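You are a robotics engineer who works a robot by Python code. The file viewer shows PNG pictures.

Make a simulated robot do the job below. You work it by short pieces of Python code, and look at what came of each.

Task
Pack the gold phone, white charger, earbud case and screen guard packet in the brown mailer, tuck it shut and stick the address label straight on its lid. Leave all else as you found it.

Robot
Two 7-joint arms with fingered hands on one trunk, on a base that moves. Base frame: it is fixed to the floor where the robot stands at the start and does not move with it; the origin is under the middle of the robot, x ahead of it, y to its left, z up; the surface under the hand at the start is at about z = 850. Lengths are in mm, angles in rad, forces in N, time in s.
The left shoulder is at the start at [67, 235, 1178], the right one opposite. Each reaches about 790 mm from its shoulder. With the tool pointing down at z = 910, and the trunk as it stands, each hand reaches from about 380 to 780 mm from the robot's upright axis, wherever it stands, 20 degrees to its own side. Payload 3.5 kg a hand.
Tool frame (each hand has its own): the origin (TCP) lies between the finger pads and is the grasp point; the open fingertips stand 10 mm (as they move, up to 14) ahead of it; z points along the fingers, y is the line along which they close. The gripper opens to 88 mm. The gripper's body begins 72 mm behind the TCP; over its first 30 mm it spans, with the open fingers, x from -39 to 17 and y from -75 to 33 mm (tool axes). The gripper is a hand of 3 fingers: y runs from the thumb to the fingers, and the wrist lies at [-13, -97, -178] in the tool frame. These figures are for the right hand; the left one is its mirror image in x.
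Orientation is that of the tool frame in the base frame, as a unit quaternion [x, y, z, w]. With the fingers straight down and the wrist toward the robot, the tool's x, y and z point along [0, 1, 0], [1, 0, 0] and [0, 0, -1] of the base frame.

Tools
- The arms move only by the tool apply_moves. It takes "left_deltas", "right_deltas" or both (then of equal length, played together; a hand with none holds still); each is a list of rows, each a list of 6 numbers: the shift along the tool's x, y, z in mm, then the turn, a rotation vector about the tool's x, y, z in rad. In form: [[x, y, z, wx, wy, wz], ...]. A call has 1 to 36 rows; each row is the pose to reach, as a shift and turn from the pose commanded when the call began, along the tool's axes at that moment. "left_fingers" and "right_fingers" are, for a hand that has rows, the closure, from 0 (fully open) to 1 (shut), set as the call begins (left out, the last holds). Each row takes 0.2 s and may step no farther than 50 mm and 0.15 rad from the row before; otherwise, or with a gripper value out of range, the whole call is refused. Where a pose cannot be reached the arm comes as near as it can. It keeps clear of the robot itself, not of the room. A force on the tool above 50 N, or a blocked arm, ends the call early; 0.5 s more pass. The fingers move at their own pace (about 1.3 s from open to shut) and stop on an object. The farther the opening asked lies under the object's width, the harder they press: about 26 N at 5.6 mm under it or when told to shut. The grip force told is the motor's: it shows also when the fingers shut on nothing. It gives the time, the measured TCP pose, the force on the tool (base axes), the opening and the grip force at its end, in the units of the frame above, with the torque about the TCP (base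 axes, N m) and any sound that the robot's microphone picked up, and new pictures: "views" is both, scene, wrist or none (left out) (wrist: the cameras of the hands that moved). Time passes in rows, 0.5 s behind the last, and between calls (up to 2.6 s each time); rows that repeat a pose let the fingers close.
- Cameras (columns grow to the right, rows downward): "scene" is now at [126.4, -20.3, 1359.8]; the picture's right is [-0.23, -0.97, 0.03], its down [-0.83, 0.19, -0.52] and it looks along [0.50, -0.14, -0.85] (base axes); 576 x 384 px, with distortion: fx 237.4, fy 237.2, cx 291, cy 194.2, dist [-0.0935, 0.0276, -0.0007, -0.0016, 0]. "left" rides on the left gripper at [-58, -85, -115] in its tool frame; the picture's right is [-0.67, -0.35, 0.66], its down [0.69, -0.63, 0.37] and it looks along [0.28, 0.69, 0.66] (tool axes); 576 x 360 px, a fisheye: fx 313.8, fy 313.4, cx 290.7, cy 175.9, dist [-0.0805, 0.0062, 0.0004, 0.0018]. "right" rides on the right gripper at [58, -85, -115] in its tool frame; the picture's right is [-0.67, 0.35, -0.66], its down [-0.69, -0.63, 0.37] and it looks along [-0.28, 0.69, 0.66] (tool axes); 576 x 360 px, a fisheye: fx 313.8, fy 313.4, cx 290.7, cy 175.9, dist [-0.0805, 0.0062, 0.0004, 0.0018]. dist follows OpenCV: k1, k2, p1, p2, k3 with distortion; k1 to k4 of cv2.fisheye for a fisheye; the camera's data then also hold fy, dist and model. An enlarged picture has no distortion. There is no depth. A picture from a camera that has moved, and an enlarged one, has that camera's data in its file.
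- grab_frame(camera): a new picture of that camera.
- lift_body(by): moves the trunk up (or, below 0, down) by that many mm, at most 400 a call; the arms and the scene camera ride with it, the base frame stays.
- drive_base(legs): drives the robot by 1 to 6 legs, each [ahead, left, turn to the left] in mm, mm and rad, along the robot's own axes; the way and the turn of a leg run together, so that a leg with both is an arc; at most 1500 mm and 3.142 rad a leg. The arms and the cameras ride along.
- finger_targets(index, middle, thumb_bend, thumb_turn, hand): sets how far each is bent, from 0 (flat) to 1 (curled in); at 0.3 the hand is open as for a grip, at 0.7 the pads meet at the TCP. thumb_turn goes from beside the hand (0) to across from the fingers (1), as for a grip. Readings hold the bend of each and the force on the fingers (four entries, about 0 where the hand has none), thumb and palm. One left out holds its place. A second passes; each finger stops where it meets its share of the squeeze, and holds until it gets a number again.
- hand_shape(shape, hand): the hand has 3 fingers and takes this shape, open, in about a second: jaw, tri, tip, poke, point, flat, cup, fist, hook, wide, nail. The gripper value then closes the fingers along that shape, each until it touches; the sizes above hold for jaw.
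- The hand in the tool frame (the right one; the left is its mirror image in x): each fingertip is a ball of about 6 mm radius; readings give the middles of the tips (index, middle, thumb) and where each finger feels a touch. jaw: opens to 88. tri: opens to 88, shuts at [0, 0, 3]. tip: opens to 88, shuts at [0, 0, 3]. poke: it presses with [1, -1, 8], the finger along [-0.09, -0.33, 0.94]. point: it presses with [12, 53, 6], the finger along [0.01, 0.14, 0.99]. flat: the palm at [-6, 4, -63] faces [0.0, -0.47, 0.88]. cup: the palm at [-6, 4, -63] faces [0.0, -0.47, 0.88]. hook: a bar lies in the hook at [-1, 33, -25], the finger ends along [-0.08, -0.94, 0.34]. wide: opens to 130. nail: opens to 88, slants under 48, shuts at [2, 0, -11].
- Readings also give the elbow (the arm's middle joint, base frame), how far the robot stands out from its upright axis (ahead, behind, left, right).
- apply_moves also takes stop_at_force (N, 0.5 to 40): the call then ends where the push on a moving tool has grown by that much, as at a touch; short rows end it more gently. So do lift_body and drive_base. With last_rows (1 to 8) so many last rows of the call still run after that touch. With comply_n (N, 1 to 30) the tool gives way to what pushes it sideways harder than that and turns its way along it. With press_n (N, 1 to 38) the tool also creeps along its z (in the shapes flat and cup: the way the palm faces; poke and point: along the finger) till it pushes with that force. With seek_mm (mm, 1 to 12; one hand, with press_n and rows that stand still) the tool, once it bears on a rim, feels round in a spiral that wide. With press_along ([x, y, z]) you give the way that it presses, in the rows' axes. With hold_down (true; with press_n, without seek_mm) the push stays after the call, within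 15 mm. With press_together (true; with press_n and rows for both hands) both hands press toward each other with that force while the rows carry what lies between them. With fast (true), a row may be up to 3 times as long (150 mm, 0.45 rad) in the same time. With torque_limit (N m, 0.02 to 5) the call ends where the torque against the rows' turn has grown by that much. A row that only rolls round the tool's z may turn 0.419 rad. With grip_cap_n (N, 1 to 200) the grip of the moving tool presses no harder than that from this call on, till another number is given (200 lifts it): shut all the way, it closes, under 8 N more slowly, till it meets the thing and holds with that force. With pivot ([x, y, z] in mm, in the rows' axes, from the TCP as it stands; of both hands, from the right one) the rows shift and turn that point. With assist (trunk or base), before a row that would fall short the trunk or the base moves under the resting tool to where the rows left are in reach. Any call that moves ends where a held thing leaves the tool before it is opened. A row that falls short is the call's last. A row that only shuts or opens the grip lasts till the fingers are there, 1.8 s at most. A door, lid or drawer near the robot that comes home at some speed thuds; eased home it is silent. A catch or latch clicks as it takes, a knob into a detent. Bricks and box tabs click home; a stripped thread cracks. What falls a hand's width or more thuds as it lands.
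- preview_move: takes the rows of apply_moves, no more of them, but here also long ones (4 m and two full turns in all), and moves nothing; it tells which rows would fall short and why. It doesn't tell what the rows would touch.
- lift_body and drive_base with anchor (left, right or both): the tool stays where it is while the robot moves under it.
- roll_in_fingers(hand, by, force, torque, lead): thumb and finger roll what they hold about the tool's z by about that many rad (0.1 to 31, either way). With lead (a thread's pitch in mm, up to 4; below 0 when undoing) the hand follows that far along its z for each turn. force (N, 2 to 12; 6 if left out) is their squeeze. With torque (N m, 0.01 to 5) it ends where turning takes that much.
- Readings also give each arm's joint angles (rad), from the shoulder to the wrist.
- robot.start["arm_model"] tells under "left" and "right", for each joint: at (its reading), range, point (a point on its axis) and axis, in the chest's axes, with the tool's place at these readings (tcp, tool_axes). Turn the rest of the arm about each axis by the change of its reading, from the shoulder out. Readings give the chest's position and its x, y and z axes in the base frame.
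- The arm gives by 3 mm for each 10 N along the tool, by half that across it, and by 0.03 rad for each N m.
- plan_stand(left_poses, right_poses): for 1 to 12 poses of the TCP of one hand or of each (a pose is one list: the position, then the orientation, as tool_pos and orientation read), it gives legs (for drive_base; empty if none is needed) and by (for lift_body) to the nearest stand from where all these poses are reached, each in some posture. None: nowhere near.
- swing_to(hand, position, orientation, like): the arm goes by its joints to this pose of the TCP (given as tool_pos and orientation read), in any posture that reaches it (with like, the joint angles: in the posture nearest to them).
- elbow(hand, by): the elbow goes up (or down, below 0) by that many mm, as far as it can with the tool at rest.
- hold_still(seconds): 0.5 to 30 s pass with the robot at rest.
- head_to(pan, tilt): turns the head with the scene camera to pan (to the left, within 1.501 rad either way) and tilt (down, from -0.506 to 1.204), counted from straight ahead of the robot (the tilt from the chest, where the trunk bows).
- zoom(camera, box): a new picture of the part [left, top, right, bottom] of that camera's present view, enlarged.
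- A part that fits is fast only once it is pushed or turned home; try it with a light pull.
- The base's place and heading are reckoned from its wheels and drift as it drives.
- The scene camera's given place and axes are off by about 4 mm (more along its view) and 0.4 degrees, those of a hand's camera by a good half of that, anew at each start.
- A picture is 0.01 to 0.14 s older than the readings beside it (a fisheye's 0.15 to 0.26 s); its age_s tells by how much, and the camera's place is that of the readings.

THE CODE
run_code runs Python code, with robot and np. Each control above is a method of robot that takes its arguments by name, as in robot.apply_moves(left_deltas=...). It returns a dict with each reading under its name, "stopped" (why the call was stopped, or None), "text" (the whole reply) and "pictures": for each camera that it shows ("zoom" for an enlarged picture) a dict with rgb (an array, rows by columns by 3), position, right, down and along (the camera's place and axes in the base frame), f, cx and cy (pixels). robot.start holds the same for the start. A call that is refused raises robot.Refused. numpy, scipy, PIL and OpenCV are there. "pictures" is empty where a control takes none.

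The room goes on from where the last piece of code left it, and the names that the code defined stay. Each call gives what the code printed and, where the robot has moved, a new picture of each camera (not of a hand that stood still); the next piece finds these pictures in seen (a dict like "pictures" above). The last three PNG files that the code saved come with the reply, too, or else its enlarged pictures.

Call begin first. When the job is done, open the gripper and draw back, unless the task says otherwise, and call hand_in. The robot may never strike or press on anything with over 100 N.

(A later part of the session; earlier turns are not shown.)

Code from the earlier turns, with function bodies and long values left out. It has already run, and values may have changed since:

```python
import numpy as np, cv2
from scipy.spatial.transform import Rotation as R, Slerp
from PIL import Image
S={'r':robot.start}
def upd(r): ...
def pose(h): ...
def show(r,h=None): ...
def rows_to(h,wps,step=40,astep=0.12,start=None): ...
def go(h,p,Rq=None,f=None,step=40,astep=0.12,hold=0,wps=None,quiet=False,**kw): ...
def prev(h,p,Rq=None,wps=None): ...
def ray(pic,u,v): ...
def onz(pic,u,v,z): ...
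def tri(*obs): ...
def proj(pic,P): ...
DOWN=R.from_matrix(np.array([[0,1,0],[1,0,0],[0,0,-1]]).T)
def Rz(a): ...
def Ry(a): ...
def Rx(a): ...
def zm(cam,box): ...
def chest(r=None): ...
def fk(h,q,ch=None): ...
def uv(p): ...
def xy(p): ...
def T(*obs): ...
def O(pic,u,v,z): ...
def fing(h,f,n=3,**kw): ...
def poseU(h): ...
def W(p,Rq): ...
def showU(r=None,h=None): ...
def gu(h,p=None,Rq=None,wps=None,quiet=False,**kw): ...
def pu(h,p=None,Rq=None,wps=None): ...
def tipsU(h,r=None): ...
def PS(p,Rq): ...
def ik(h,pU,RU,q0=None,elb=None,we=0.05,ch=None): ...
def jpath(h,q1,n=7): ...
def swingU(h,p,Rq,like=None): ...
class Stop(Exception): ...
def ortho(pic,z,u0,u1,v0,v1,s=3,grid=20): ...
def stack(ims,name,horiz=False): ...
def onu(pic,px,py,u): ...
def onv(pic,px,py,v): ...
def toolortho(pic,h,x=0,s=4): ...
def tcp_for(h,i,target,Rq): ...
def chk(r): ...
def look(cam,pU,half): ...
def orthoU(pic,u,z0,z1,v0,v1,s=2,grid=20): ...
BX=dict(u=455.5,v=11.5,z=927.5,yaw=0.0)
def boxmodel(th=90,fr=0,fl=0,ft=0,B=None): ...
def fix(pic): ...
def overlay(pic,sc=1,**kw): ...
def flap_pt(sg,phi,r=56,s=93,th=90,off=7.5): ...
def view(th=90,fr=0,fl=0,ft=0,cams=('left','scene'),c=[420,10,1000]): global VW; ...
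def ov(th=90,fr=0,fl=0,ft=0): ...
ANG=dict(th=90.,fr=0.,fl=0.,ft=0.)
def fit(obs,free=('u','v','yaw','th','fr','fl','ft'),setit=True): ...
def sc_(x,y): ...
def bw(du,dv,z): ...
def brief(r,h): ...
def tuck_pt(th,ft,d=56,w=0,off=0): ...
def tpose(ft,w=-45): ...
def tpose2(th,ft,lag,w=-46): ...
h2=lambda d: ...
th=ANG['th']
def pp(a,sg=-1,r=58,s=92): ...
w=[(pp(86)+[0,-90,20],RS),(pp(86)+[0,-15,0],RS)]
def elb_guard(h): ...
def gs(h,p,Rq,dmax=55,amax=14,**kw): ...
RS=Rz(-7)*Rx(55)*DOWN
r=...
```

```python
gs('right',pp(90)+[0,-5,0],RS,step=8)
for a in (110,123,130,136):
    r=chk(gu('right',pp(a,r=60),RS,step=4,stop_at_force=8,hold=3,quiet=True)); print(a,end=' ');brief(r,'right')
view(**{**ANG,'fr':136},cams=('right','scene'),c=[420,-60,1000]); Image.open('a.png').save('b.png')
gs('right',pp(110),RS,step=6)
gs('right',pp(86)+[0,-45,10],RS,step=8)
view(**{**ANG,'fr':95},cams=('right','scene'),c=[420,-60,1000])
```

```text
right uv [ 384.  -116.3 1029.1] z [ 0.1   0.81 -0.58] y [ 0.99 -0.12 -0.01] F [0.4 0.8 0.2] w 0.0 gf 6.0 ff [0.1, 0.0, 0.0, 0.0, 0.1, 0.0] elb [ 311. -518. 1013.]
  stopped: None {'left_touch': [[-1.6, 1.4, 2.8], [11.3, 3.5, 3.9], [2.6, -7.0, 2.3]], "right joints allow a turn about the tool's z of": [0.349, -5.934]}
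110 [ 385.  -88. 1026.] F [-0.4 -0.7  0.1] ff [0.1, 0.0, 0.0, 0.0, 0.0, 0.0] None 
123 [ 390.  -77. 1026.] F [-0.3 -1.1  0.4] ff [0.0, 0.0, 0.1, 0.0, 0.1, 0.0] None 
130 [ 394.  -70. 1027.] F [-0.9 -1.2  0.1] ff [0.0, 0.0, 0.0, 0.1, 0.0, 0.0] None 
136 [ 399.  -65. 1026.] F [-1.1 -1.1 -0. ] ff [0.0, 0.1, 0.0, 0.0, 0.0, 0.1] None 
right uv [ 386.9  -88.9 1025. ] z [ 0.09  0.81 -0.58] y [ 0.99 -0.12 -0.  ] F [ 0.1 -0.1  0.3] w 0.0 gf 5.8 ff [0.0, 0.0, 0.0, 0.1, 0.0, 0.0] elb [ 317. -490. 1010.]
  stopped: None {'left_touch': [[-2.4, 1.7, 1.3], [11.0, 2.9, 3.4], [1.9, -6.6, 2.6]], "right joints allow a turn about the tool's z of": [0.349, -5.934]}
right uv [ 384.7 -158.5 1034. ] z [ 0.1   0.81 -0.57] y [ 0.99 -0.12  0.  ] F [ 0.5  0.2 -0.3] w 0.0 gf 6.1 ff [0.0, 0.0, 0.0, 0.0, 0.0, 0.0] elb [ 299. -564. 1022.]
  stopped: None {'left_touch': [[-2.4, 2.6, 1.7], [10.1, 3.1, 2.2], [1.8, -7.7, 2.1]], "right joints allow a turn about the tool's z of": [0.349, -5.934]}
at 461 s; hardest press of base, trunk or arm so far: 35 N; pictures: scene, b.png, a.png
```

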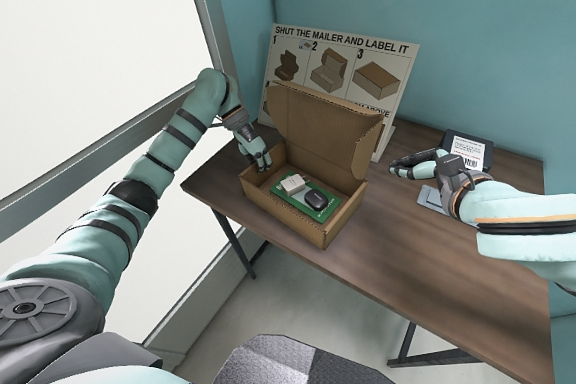

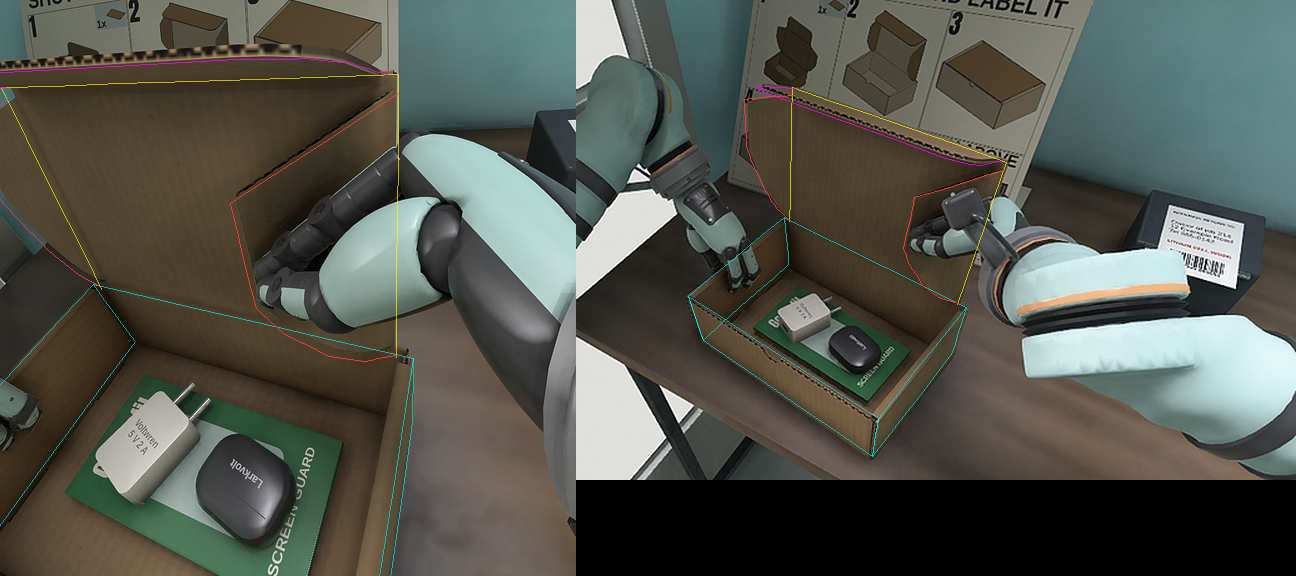

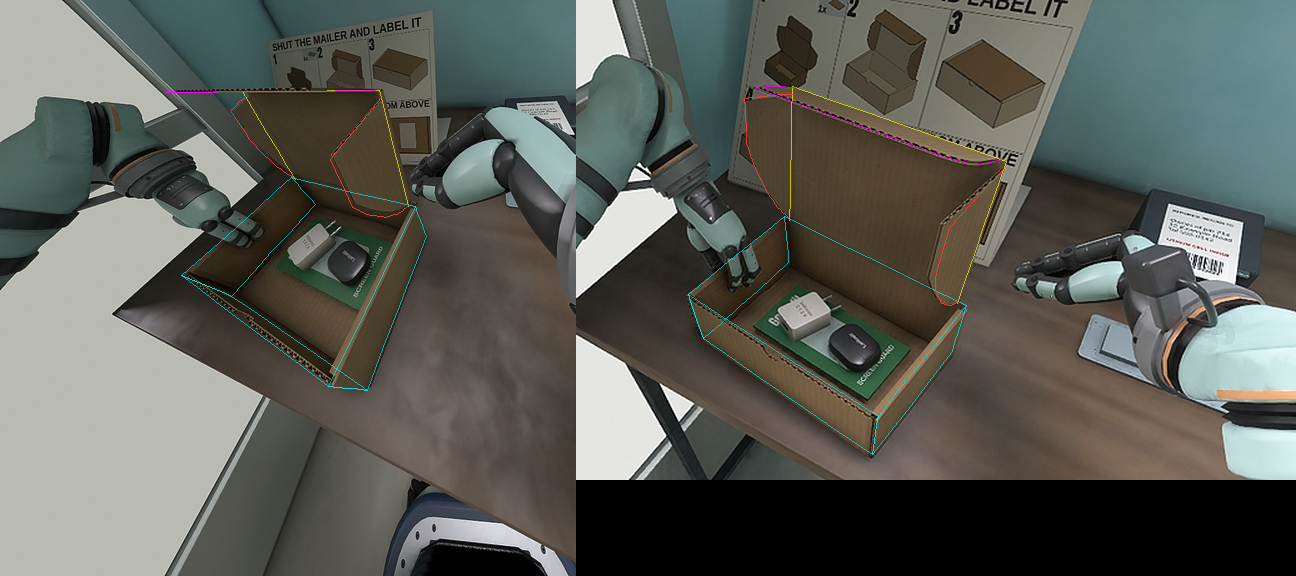

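```python
ANG.update(fr=98)
RR=Rz(90+BX['yaw'])*DOWN
g=bw(-122,-118,913); print(g)
gs('right',[345,-200,1030],Rz(40)*Rx(20)*DOWN,f=0.6)
gs('right',g+[0,-20,75],RR)
r=gs('right',g+[0,0,42],RR,step=8,stop_at_force=3,hold=2); print(tipsU('right'))
pic=robot.grab_frame(camera='right')['pictures']['right']
ortho(pic,929,240,400,-180,-20,4,10).save('b.png')
```

```text
[308.532 -95.055 913.   ]
right uv [ 344.6 -201.7 1030.5] z [-0.21  0.26 -0.94] y [0.77 0.64 0.01] F [ 0.9 -0.6  0.2] w 33.1 gf 0.0 ff [0.1, 0.0, 0.0, 0.0, 0.1, 0.1] elb [ 306. -595. 1116.]
  stopped: None {'left_touch': [[-1.5, 1.4, 2.2], [8.7, 2.9, 2.6], [2.1, -7.1, 1.5]], "right joints allow a turn about the tool's z of": [1.92, -1.745]}
right uv [ 309.8 -114.3  990.1] z [ 0.  0. -1.] y [0.13 0.99 0.  ] F [-0.9 -0.1  0.2] w 33.1 gf 0.1 ff [0.1, 0.0, 0.0, 0.1, 0.0, 0.0] elb [ 344. -489. 1093.]
  stopped: None {'left_touch': [[-2.1, 2.1, 2.0], [8.4, 2.9, 2.1], [2.5, -6.8, 1.2]], "right joints allow a turn about the tool's z of": [2.094, -1.571]}
right uv [308.4 -95.3 954.4] z [ 0.  0. -1.] y [0.13 0.99 0.  ] F [0.3 0.5 0.3] w 33.1 gf 0.0 ff [0.0, 0.1, 0.0, 0.1, 0.0, 0.0] elb [ 337. -472. 1062.]
  stopped: None {'left_mean force': [0.62, -0.49, 0.55], 'left_touch': [[-2.4, 2.2, 1.5], [9.2, 2.8, 3.7], [2.2, -7.0, 3.1]], 'right_mean force': [0.38, -0.01, -0.19], "right joints allow a turn about the tool's z of": [1.92, -1.745]}
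[[ 306.3  -72.3  951.6]
 [ 321.3  -73.7  950.6]
 [ 305.1 -119.5  951.3]]
at 471 s; hardest press of base, trunk or arm so far: 35 N; pictures: scene, right, b.png
```

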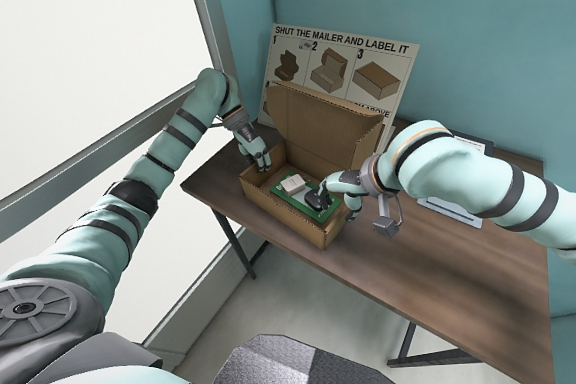

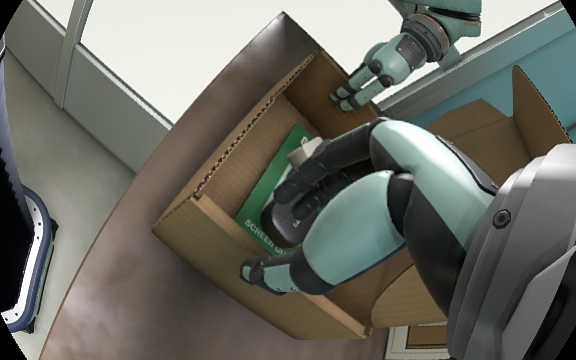

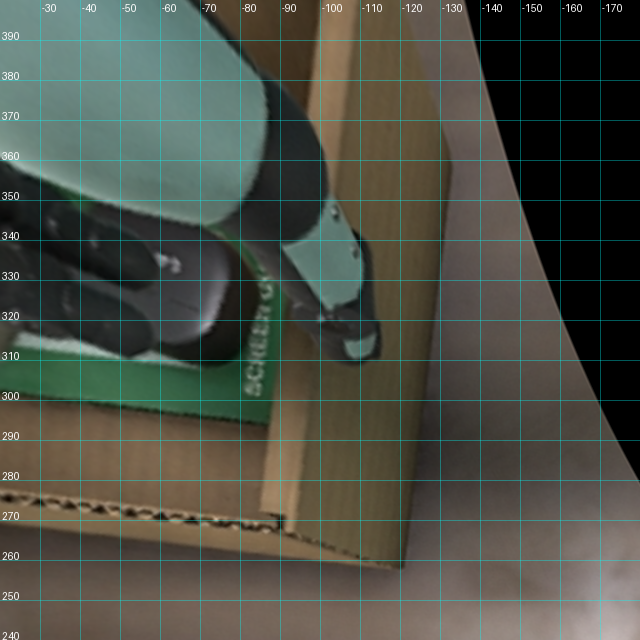

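```python
r=chk(gu('right',[308.5,-94.5,914],RR,step=6,stop_at_force=3,hold=1))
r=fing('right',1.0,5,grip_cap_n=20); brief(r,'right')
r=fing('left',0.6,4); brief(r,'left')
r=upd(robot.apply_moves(right_deltas=[[0]*6]*6,press_n=8,hold_down=True)); brief(r,'right')
p,Rq=poseU('left')
chk(gu('left',p+[0,0,50],Rq,step=8,stop_at_force=3))
th=ANG['th']
def RLt(t): return Rz(BX['yaw'])*Rx(-t)*DOWN
gs('left',[370,170,1050],Rz(-50)*Rx(-15)*DOWN,f=0.42)
gs('left',[400,190,1090],RLt(35))
print(S['r']['left_joint angles'],S['r']['left_fingertips'])
st=flap_pt(1,0,r=58,s=88,th=th)
w=[(tcp_for('left',0,st+[8,20,70],RLt(35)),RLt(35)),(tcp_for('left',0,st+[8,0,0],RLt(35)),RLt(35))]
def lp(a):
    Rq=RLt(np.interp(a,[0,30,90],[35,38,55])); return tcp_for('left',0,flap_pt(1,a,r=58,s=88,th=th-4*(a<90)*(a>10)),Rq),Rq
pu('left',wps=w+[lp(a) for a in range(15,136,15)])
view(**ANG,cams=('right','scene'))
```

```text
right uv [307.9 -94.6 913.6] z [ 0.  0. -1.] y [0.12 0.99 0.  ] F [ 0.5  0.1 -0.6] w 33.1 gf 0.0 ff [0.0, 0.1, 0.0, 0.1, 0.1, 0.1] elb [ 329. -475. 1034.]
  stopped: None {'left_touch': [[-2.0, 2.2, 1.6], [10.3, 2.4, 3.1], [0.7, -7.1, 2.4]], "right joints allow a turn about the tool's z of": [1.396, -1.92]}
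[308. -94. 914.] F [ 0.1  0.3 -0.1] ff [13.5, 6.0, 0.0, 0.1, 18.6, 0.0] [[6.7, 1.8, 4.1], [-9.3, 2.0, 2.7], [-0.3, -9.1, 3.3]] 
[351. 139. 909.] F [-0.1 -0.2  0.4] ff [0.0, 0.1, 0.0, 0.0, 0.0, 0.0] None 
[307. -94. 914.] F [-0.4  0.9  6.7] ff [15.3, 7.0, 0.0, 0.0, 21.8, 0.1] [[5.3, 1.7, 4.0], [-10.3, 3.1, 2.7], [-0.2, -7.7, 1.8]] 
left uv [350.  138.8 959.2] z [-0.  0. -1.] y [-0.09 -1.   -0.  ] F [-0.1 -0.4  0.9] w 36.2 gf 0.1 ff [0.1, 0.0, 0.0, 0.0, 0.0, 0.0] elb [ 103.  246. 1035.]
  stopped: None {'right_still pressing with': 8, 'right_touch': [[4.9, 2.5, 3.8], [-10.7, 2.8, 2.8], [0.5, -8.5, 2.5]], "left joints allow a turn about the tool's z of": [0.175, -2.793]}
left uv [ 371.5  171.4 1049.9] z [-0.2  -0.17 -0.97] y [ 0.64 -0.77  0.  ] F [-0.  -0.6  0.2] w 49.6 gf 0.0 ff [0.0, 0.0, 0.0, 0.0, 0.0, 0.0] elb [  93.  270. 1095.]
  stopped: None {'right_still pressing with': 8, 'right_touch': [[4.8, 2.1, 3.9], [-10.6, 2.0, 3.1], [-0.9, -8.7, 2.0]], "left joints allow a turn about the tool's z of": [0.349, -2.793]}
left uv [ 400.5  190.3 1090.8] z [-0.07 -0.57 -0.82] y [ 0.99 -0.12 -0.  ] F [-0.5  0.4 -0.5] w 49.6 gf 0.1 ff [0.1, 0.0, 0.0, 0.1, 0.1, 0.0] elb [  60.  290. 1102.]
  stopped: None {'right_still pressing with': 8, 'right_touch': [[5.1, 2.6, 4.4], [-11.2, 1.3, 2.5], [-0.4, -7.3, 1.9]], "left joints allow a turn about the tool's z of": [0.873, -1.92]}
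[1.045, 1.178, -0.274, 1.372, 2.325, -1.693, 0.723] [[-5.5, 32.3, 3.2], [8.5, 30.8, 1.9], [0.6, -32.5, 1.9]]
every row is in reach
left fingertips at the last pose, as now bent (base frame): [[394.0, 168.0, 1021.0], [392.0, 176.0, 1010.0], [330.0, 167.0, 1018.0]]
at 488 s; hardest press of base, trunk or arm so far: 35 N; pictures: scene, right, left, a.png
```

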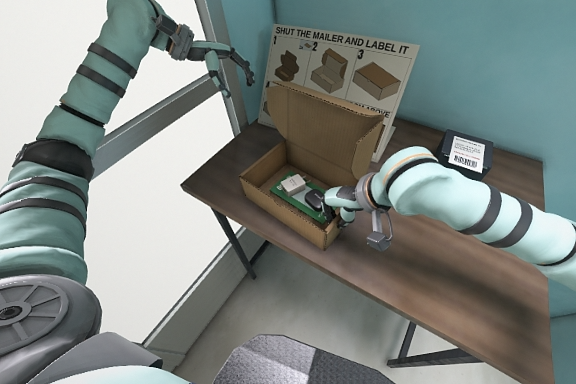

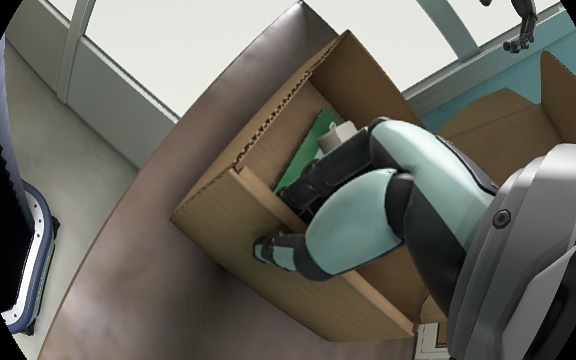

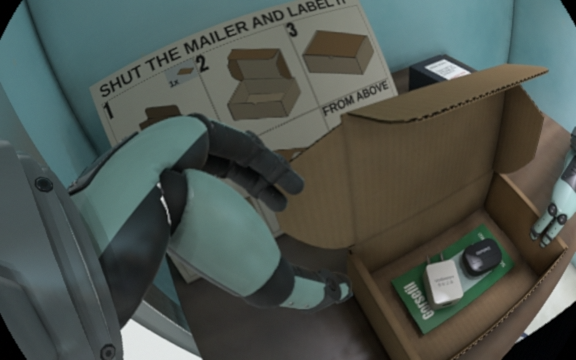

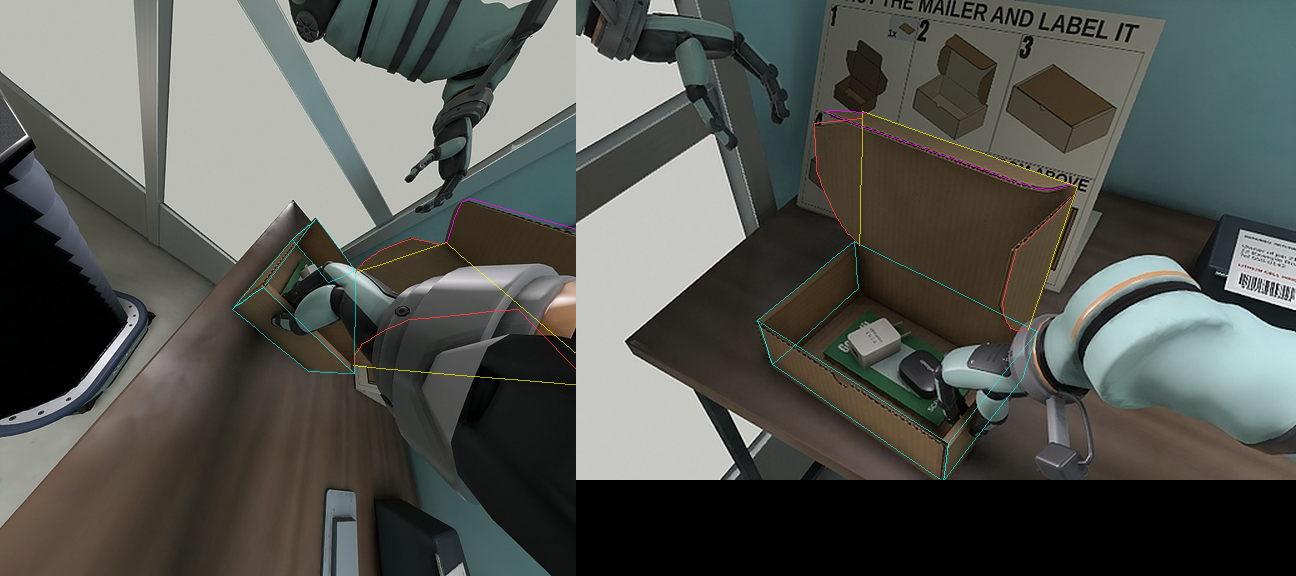

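```python
def lp(a,r=58):
    Rq=RLt(np.interp(a,[0,30,90],[28,33,54])); return tcp_for('left',0,flap_pt(1,a,r=r,s=88,th=th-np.interp(a,[0,20,80,110],[0,4,3,0])),Rq),Rq
R28=RLt(28)
gs('left',tcp_for('left',0,st+[12,10,72],R28),R28,step=10,stop_at_force=3)
r=gs('left',tcp_for('left',0,st+[9,0,0],R28),R28,step=7,stop_at_force=3); print(tipsU('left'))
for a in (15,30,45,60):
    elb_guard('left')
    r=chk(gu('left',*lp(a),step=5,astep=0.06,stop_at_force=8,hold=2,quiet=True)); print(a,end=' ');brief(r,'left')
showU(r,'left')
view(**{**ANG,'fl':60,'th':94},cams=('left','scene'),c=[430,60,1000])
```

```text
left uv [ 465.   194.5 1086.7] z [-0.06 -0.47 -0.88] y [ 0.99 -0.12  0.  ] F [ 0.3 -0.3  1.9] w 49.6 gf 0.2 ff [0.0, 0.0, 0.0, 0.0, 0.0, 0.1] elb [ 120.  256. 1113.]
  stopped: None {'right_still pressing with': 8, 'right_touch': [[4.7, 2.2, 3.9], [-11.0, 2.0, 3.4], [-1.1, -7.5, 1.8]], "left joints allow a turn about the tool's z of": [0.698, -1.92]}
left uv [ 461.9  185.3 1015. ] z [-0.06 -0.47 -0.88] y [ 0.99 -0.12 -0.  ] F [0.  0.6 0.1] w 49.6 gf 0.1 ff [0.0, 0.1, 0.0, 0.0, 0.0, 0.0] elb [ 103.  257. 1074.]
  stopped: None {'right_still pressing with': 8, 'right_touch': [[5.7, 1.7, 4.5], [-9.4, 2.4, 3.3], [-1.0, -7.8, 2.4]], "left joints allow a turn about the tool's z of": [0.873, -2.094]}
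[[ 493.2  175.1 1014.6]
 [ 493.2  188.1 1009.2]
 [ 429.6  188.9 1013.2]]
15 [ 434.  186. 1016.] F [1.  0.1 0. ] ff [0.9, 0.1, 0.0, 0.0, 0.0, 0.1] [[-4.6, 26.5, 3.1], None, None] 
30 [ 418.  184. 1017.] F [ 1.8  1.3 -0.1] ff [1.7, 0.0, 0.0, 0.1, 0.1, 0.0] [[-6.1, 26.9, 4.3], None, None] 
45 [ 401.  179. 1017.] F [1.5 1.2 0.3] ff [1.7, 0.0, 0.1, 0.0, 0.1, 0.1] [[-6.2, 26.9, 4.1], None, None] 
60 [ 394.  170. 1017.] F [ 1.7  2.1 -0.5] ff [2.0, 0.1, 0.0, 0.0, 0.0, 0.1] [[-4.5, 26.4, 4.9], None, None] 
left uv [ 393.9  169.7 1016.8] z [-0.08 -0.68 -0.73] y [ 0.99 -0.12 -0.  ] F [ 1.6  0.7 -0.1] w 51.3 gf 0.0 ff [2.0, 0.1, 0.0, 0.0, 0.0, 0.1] elb [  35.  283. 1049.]
  stopped: None {'left_mean force': [1.28, 2.37, -0.48], 'left_touch': [[-4.5, 26.4, 4.9], None, None], 'right_mean force': [-0.37, -0.27, 7.96], 'right_still pressing with': 8, 'right_touch': [[4.7, 2.5, 4.4], [-9.3, 4.2, 2.8], [0.2, -6.8, 2.4]], "left joints allow a turn about the tool's z of": [1.047, -1.92]}
at 501 s; hardest press of base, trunk or arm so far: 35 N; pictures: scene, left, a.png
```

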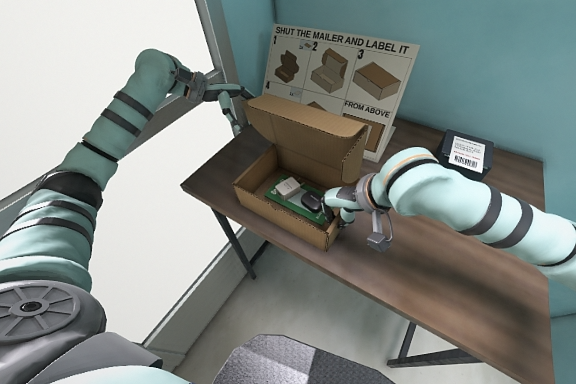

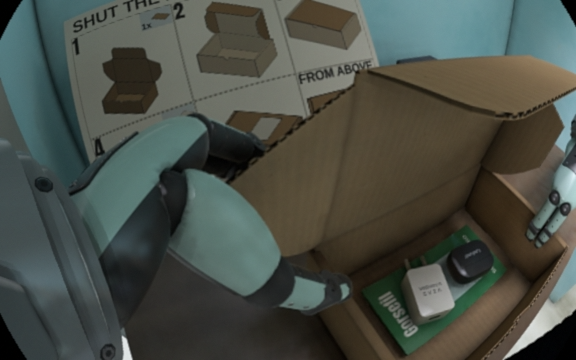

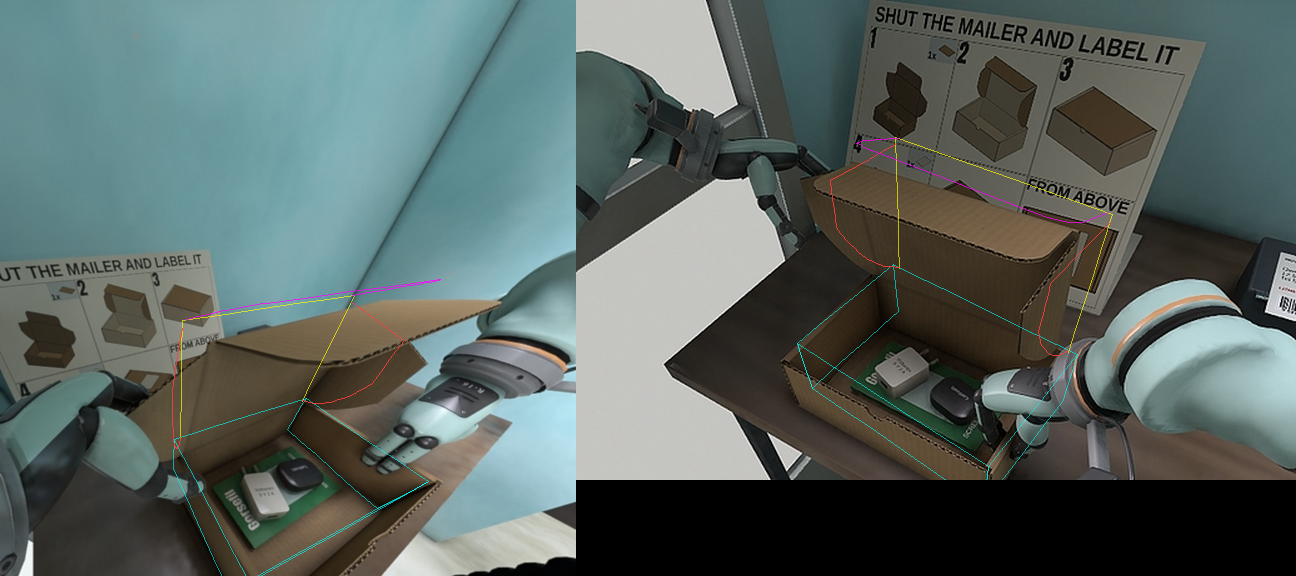

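```python
VW['scene']=zm('scene',[205,65,405,265]); VW['right']=look('right',[400,60,980],150)
Image.fromarray(VW['scene']['rgb']).resize((1152,768),Image.LANCZOS).save('a.png'); Image.fromarray(VW['right']['rgb']).resize((1152,1152),Image.LANCZOS).save('b.png')
```

```text
at 501 s; hardest press of base, trunk or arm so far: 35 N; pictures: a.png, b.png
```

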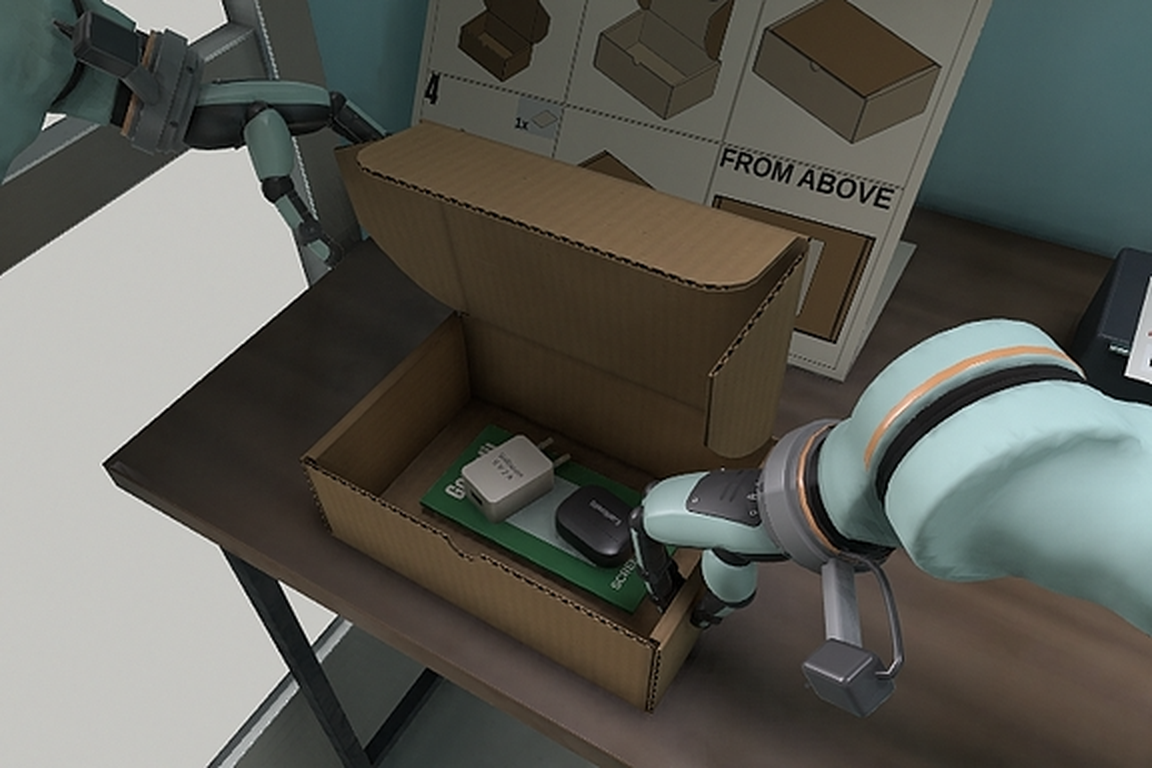

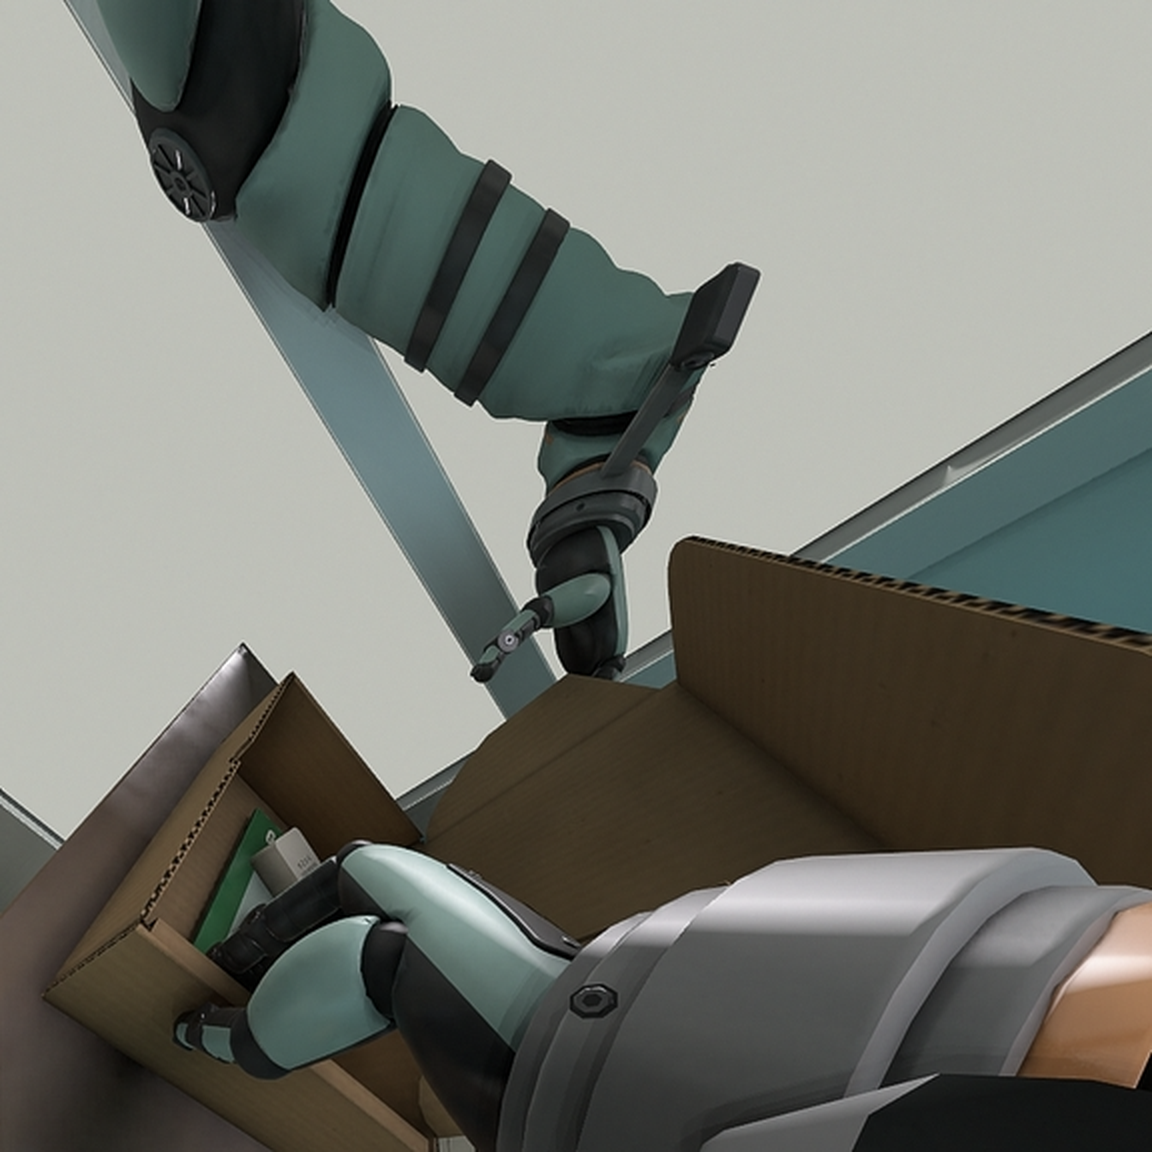

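```python
ANG.update(th=80,fl=30)
fit([(VW['right'],h2(dict(FRt=(135,924),FLt=(291,671),FRb=(43,996),BRt=(430,1146),Ltip=(568,674),lidL=(678,684),tuckL3=(722,540)))),
     (VW['scene'],h2(dict(FLt=(301,461),FRt=(655,647),FRb=(650,713),FLb=(330,531),Ltip=(336,148),Rtip=(710,375),Rlow=(706,445),lidR=(806,241),lidL=(425,123))))])
ov(**ANG); print(tipsU('left'), flap_pt(1,ANG['fl'],r=58,s=88,th=ANG['th']))
```

```text
{'u': 429.7, 'v': 20.1, 'z': 927.5, 'yaw': -1.7, 'th': 83.8, 'fr': 100.5, 'fl': 11.2, 'ft': 68.1} rms 3.2
[[ 424.5  160.6 1018.2]
 [ 426.2  169.4 1009.3]
 [ 360.4  172.2 1016.4]] [ 421.477  191.744 1014.558]
at 501 s; hardest press of base, trunk or arm so far: 35 N; pictures: a.png
```

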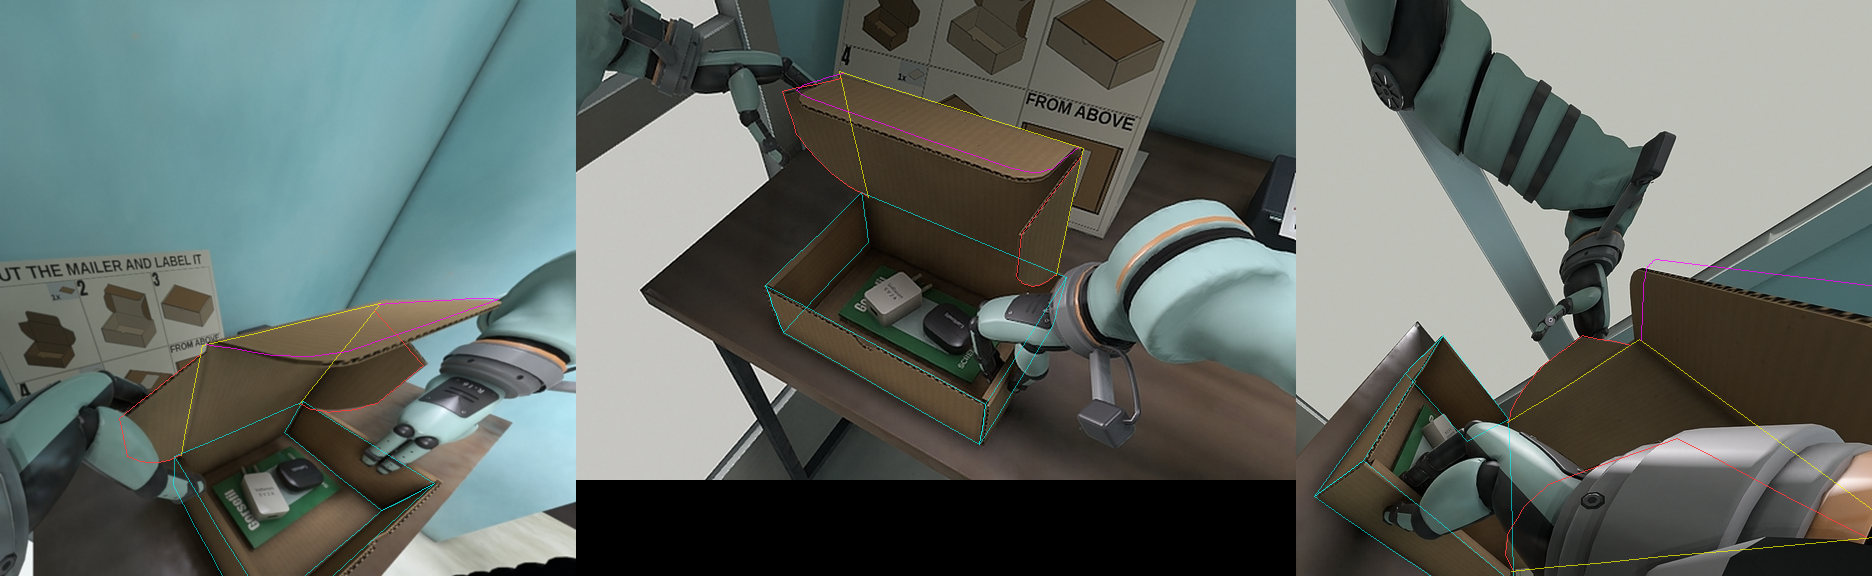

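```python
p,Rq=poseU('left')
gs('left',p+[14,0,0],Rq,step=5,stop_at_force=3)
R28=RLt(28)
gs('left',tcp_for('left',0,flap_pt(1,0,r=60,s=88,th=88)+[9,0,0],R28),R28,step=6,stop_at_force=3)
RW=Rz(BX['yaw'])*DOWN
g=bw(-158.5,-32,913); print(g)
pR,RqR=poseU('right')
pu('right',wps=[(pR+[0,0,55],RqR),([285,-60,975],Rz(45)*DOWN),(g+[0,0,50],RW),(g,RW)])
RW2=Rz(BX['yaw'])*Rx(20)*DOWN
pu('right',wps=[(pR+[0,0,55],RqR),([285,-60,975],Rz(45)*Rx(10)*DOWN),(g+[0,0,50],RW2),(g,RW2)])
```

```text
left uv [ 406.9  169.6 1016.6] z [-0.09 -0.68 -0.73] y [ 0.99 -0.12 -0.  ] F [ 0.4  1.  -0.3] w 50.5 gf 0.0 ff [0.4, 0.1, 0.0, 0.0, 0.0, 0.0] elb [  56.  279. 1053.]
  stopped: None {'left_touch': [[-6.0, 25.0, 4.3], None, None], 'right_still pressing with': 8, 'right_touch': [[3.7, 1.6, 3.8], [-8.6, 3.1, 3.4], [0.0, -7.8, 1.6]], "left joints allow a turn about the tool's z of": [1.047, -1.92]}
left uv [ 419.3  200.2 1015.8] z [-0.01 -0.47 -0.88] y [ 1.   -0.03  0.  ] F [-0.9  0.2  0.4] w 51.0 gf 0.0 ff [0.1, 0.0, 0.0, 0.0, 0.0, 0.1] elb [  55.  285. 1067.]
  stopped: None {'right_still pressing with': 8, 'right_touch': [[4.3, 1.4, 3.6], [-10.5, 3.4, 2.3], [0.5, -7.7, 1.9]], "left joints allow a turn about the tool's z of": [1.222, -2.094]}
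[270.357  -7.164 913.   ]
every row is in reach
right fingertips at the last pose, as now bent (base frame): [[271.0, 52.0, 906.0], [275.0, 37.0, 907.0], [256.0, 43.0, 907.0]]
every row is in reach
right fingertips at the last pose, as now bent (base frame): [[271.0, 53.0, 908.0], [275.0, 39.0, 904.0], [256.0, 44.0, 908.0]]
at 505 s; hardest press of base, trunk or arm so far: 35 N; pictures: scene, left
```

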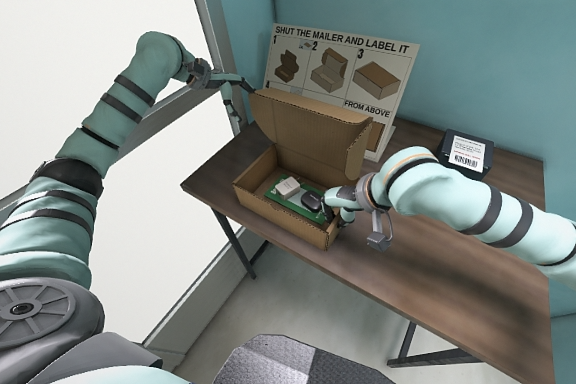

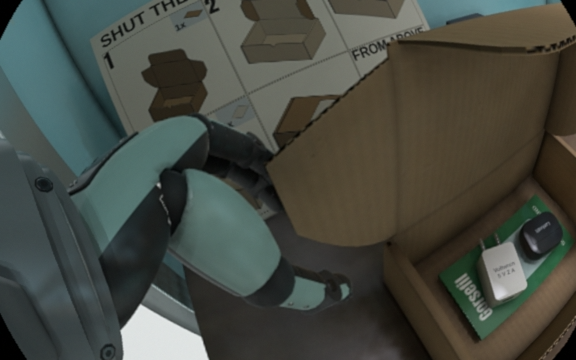

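```python
r=fing('right',0.6,4)
chk(gu('right',pR+[0,0,48],RqR,step=8,stop_at_force=3))
gs('right',[283,-60,970],Rz(45)*DOWN,stop_at_force=4)
gs('right',g+[0,0,50],RW,stop_at_force=4)
r=gs('right',g+[0,0,38],RW,step=6,stop_at_force=3,hold=2); print(tipsU('right'),r['right_joint angles'])
pic=robot.grab_frame(camera='right')['pictures']['right']
ortho(pic,929,220,340,-60,160,4,10).save('b.png')
```

```text
right uv [307.9 -96.5 959. ] z [-0. -0. -1.] y [ 0.12  0.99 -0.  ] F [ 0.6 -0.   0.6] w 35.9 gf 0.0 ff [0.0, 0.0, 0.0, 0.0, 0.1, 0.1] elb [ 339. -473. 1070.]
  stopped: None {"right joints allow a turn about the tool's z of": [1.571, -1.745]}
right uv [282.2 -59.5 968.3] z [ 0. -0. -1.] y [0.71 0.71 0.  ] F [-0.5 -0.2  0. ] w 35.9 gf 0.1 ff [0.0, 0.0, 0.0, 0.1, 0.0, 0.0] elb [ 344. -396. 1120.]
  stopped: None {"right joints allow a turn about the tool's z of": [1.047, -2.443]}
right uv [270.   -8.  960.7] z [-0. -0. -1.] y [ 1.   -0.04 -0.  ] F [ 0.9 -0.2  0.2] w 35.9 gf 0.1 ff [0.1, 0.0, 0.0, 0.0, 0.0, 0.0] elb [ 292. -270. 1200.]
  stopped: None {"right joints allow a turn about the tool's z of": [0.175, -3.316]}
right uv [268.5  -6.1 953.4] z [ 0.  0. -1.] y [ 1.   -0.02  0.  ] F [0.3 1.  0.2] w 35.9 gf 0.2 ff [0.0, 0.0, 0.0, 0.0, 0.0, 0.1] elb [ 291. -272. 1194.]
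  stopped: None {'left_mean force': [-0.12, 0.24, 0.26], 'right_mean force': [-0.25, -0.05, -0.17], "right joints allow a turn about the tool's z of": [0.175, -3.316]}
[[292.6  -1.4 950.3]
 [291.9 -16.1 950.7]
 [243.4  -5.3 951.3]] [1.979, 0.126, -1.456, 1.651, 1.918, -2.114, 2.908]
at 517 s; hardest press of base, trunk or arm so far: 35 N; pictures: scene, right, b.png
```

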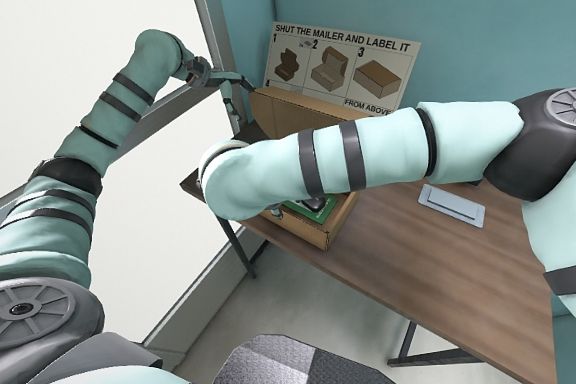

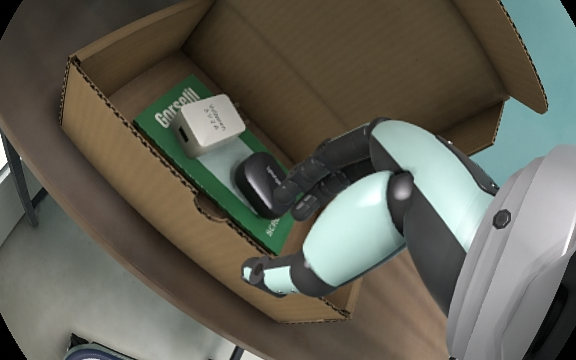

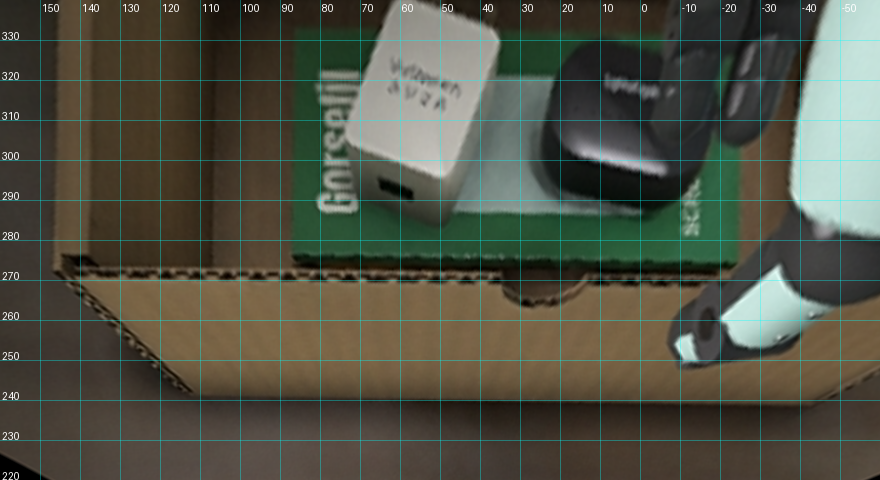

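```python
r=chk(gu('right',[270.5,-7,914],RW,step=6,stop_at_force=3,hold=1))
r=fing('right',1.0,5,grip_cap_n=20); brief(r,'right')
def both(pl,Rl,pr,Rr,n=8,**kw):
    rows={}
    for h,p,Rq in (('left',pl,Rl),('right',pr,Rr)):
        a,b=W(p,Rq); p0,R0=pose(h); sl=Slerp([0,1],R.concatenate([R0,b]))
        rows[h+'_deltas']=[[float(x) for x in list(R0.inv().apply((a-p0)*i/n))+list((R0.inv()*sl(i/n)).as_rotvec())] for i in range(1,n+1)]
    return upd(robot.apply_moves(**rows,**kw))
pl,Rl=poseU('left');pr,Rr=poseU('right'); d=np.array([26,-10,0])
r=chk(both(pl+d,Rl,pr+d,Rr,n=9,stop_at_force=8)); showU(r)
r=upd(robot.apply_moves(right_deltas=[[0]*6]*7,press_n=11,hold_down=True)); brief(r,'right')
BX.update(u=455.7,v=11,yaw=-0.8); ANG.update(th=88,fl=3,ft=72)
view(**ANG,cams=('right','left'),c=[420,60,980])
```

```text
right uv [272.4  -9.1 912.2] z [ 0. -0. -1.] y [ 1.   -0.03  0.  ] F [-0.4 -0.8  0.6] w 35.9 gf 0.0 ff [0.0, 0.0, 0.0, 0.0, 0.0, 0.0] elb [ 295. -271. 1164.]
  stopped: None {"right joints allow a turn about the tool's z of": [0.175, -3.665]}
[273.  -9. 912.] F [-0.2 -0.1  0.2] ff [10.1, 8.8, 0.0, 0.0, 17.5, 0.1] [[3.2, -0.8, 1.8], [-5.9, -1.3, 3.3], [0.6, -4.7, 2.3]] 
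left uv [ 446.2  189.  1016.2] z [-0.01 -0.47 -0.88] y [ 1.   -0.03  0.  ] F [-0.4  0.2  1.1] w 51.0 gf 0.1 ff [0.1, 0.0, 0.0, 0.0, 0.0, 0.0] elb [  83.  273. 1066.]
right uv [297.8 -19.3 912.6] z [ 0. -0. -1.] y [ 1.   -0.03  0.  ] F [-0.9  0.5  0.3] w 0.0 gf 20.1 ff [7.5, 9.8, 0.0, 0.1, 18.3, 0.1] elb [ 306. -286. 1160.]
  stopped: None {'right_touch': [[3.2, -2.6, 2.2], [-12.2, -0.9, 3.2], [-0.4, -5.0, 1.8]], "left joints allow a turn about the tool's z of": [1.047, -2.094], "right joints allow a turn about the tool's z of": [0.175, -3.491]}
[297. -17. 912.] F [-1.   0.3  9.4] ff [9.4, 9.3, 0.0, 0.0, 19.9, 0.1] [[1.8, -2.0, 1.7], [-10.5, -0.9, 3.3], [-1.3, -4.9, 1.6]]
at 526 s; hardest press of base, trunk or arm so far: 35 N; pictures: scene, right, left, a.png
```

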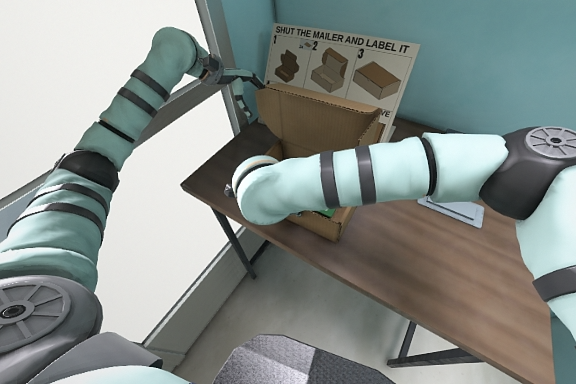

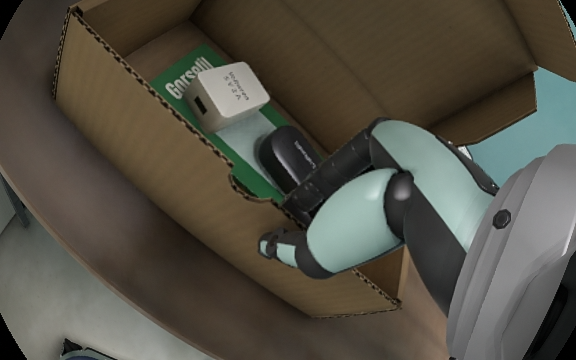

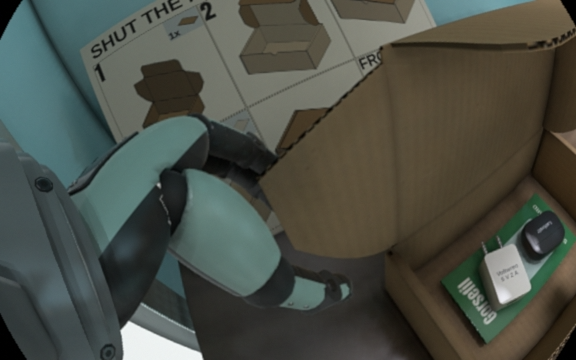

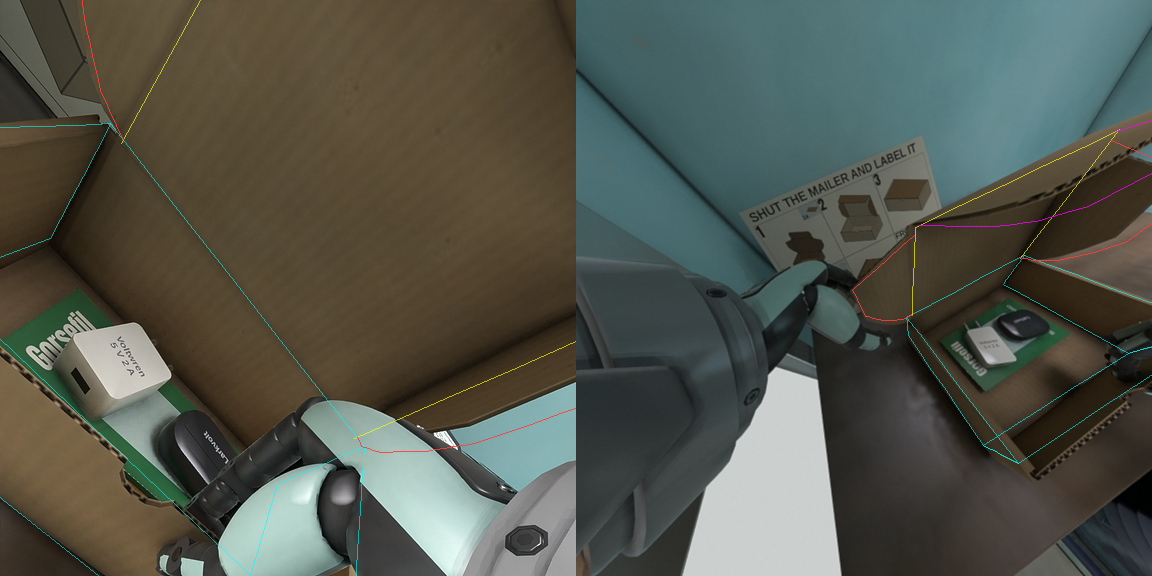

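```python
fit([(seen['right'],dict(FLt=(71,8),FLb=(54,97),FRb=(401,310))),(seen['left'],dict(Ltip=(259,180),BLt=(386,254),lidL=(385,45))),(VW['left'],dict(FLt=(1035-576,478),BRt=(1022-576,257)))],free=('u','v','yaw','th','fl'))
th=ANG['th']
def lp(a,r=61):
    Rq=RLt(np.interp(a,[0,30,90],[28,33,54])); return tcp_for('left',0,flap_pt(1,a,r=r,s=86,th=th-np.interp(a,[0,20,80,110],[0,6,6,0])),Rq),Rq
for a in (10,25,40):
    elb_guard('left')
    r=chk(gu('left',*lp(a),step=5,astep=0.06,stop_at_force=8,hold=2,quiet=True)); print(a,end=' ');brief(r,'left')
showU(r,'left'); 
def ovseen(**A):
    ims=[]
    for c in ('left','right'):
        ims.append(overlay(robot.grab_frame(camera=c)['pictures'][c],1.3,**A))
    ims.append(overlay(zm('scene',[205,65,405,265]),1.3,**A)); stack(ims[:2],'a.png',True); ims[2].save('b.png')
ovseen(**{**ANG,'th':th-6,'fl':40})
```

```text
{'u': 455.4, 'v': 13.2, 'z': 927.5, 'yaw': 2.1, 'th': 92.3, 'fr': 100.5, 'fl': 0.9, 'ft': 72.0} rms 21.8
10 [ 414.  190. 1013.] F [ 0.4 -0.7  0.3] ff [0.8, 0.1, 0.0, 0.0, 0.0, 0.0] [[-5.6, 26.6, 3.7], None, None] 
25 [ 392.  190. 1013.] F [ 2.  -0.6 -0.8] ff [2.0, 0.0, 0.0, 0.0, 0.0, 0.0] [[-5.0, 28.3, 3.7], None, None] 
40 [ 378.  180. 1009.] F [ 1.6  2.  -0.2] ff [2.1, 0.0, 0.1, 0.1, 0.0, 0.0] [[-7.3, 27.0, 4.7], None, None] 
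left uv [ 378.4  179.8 1008.8] z [ 0.02 -0.6  -0.8 ] y [ 1.    0.04 -0.  ] F [ 1.8  1.8 -1.4] w 50.6 gf 0.0 ff [2.1, 0.0, 0.1, 0.1, 0.0, 0.0] elb [   4.  297. 1050.]
  stopped: None {'left_mean force': [1.19, 2.24, -0.23], 'left_touch': [[-7.3, 27.0, 4.7], None, None], 'right_mean force': [-0.98, -1.38, 10.88], 'right_still pressing with': 11, 'right_touch': [[2.0, -2.1, 1.1], [-9.1, -0.4, 3.2], [-0.7, -5.3, 2.0]], "left joints allow a turn about the tool's z of": [1.222, -2.094]}
at 532 s; hardest press of base, trunk or arm so far: 35 N; pictures: scene, left, a.png, b.png
```

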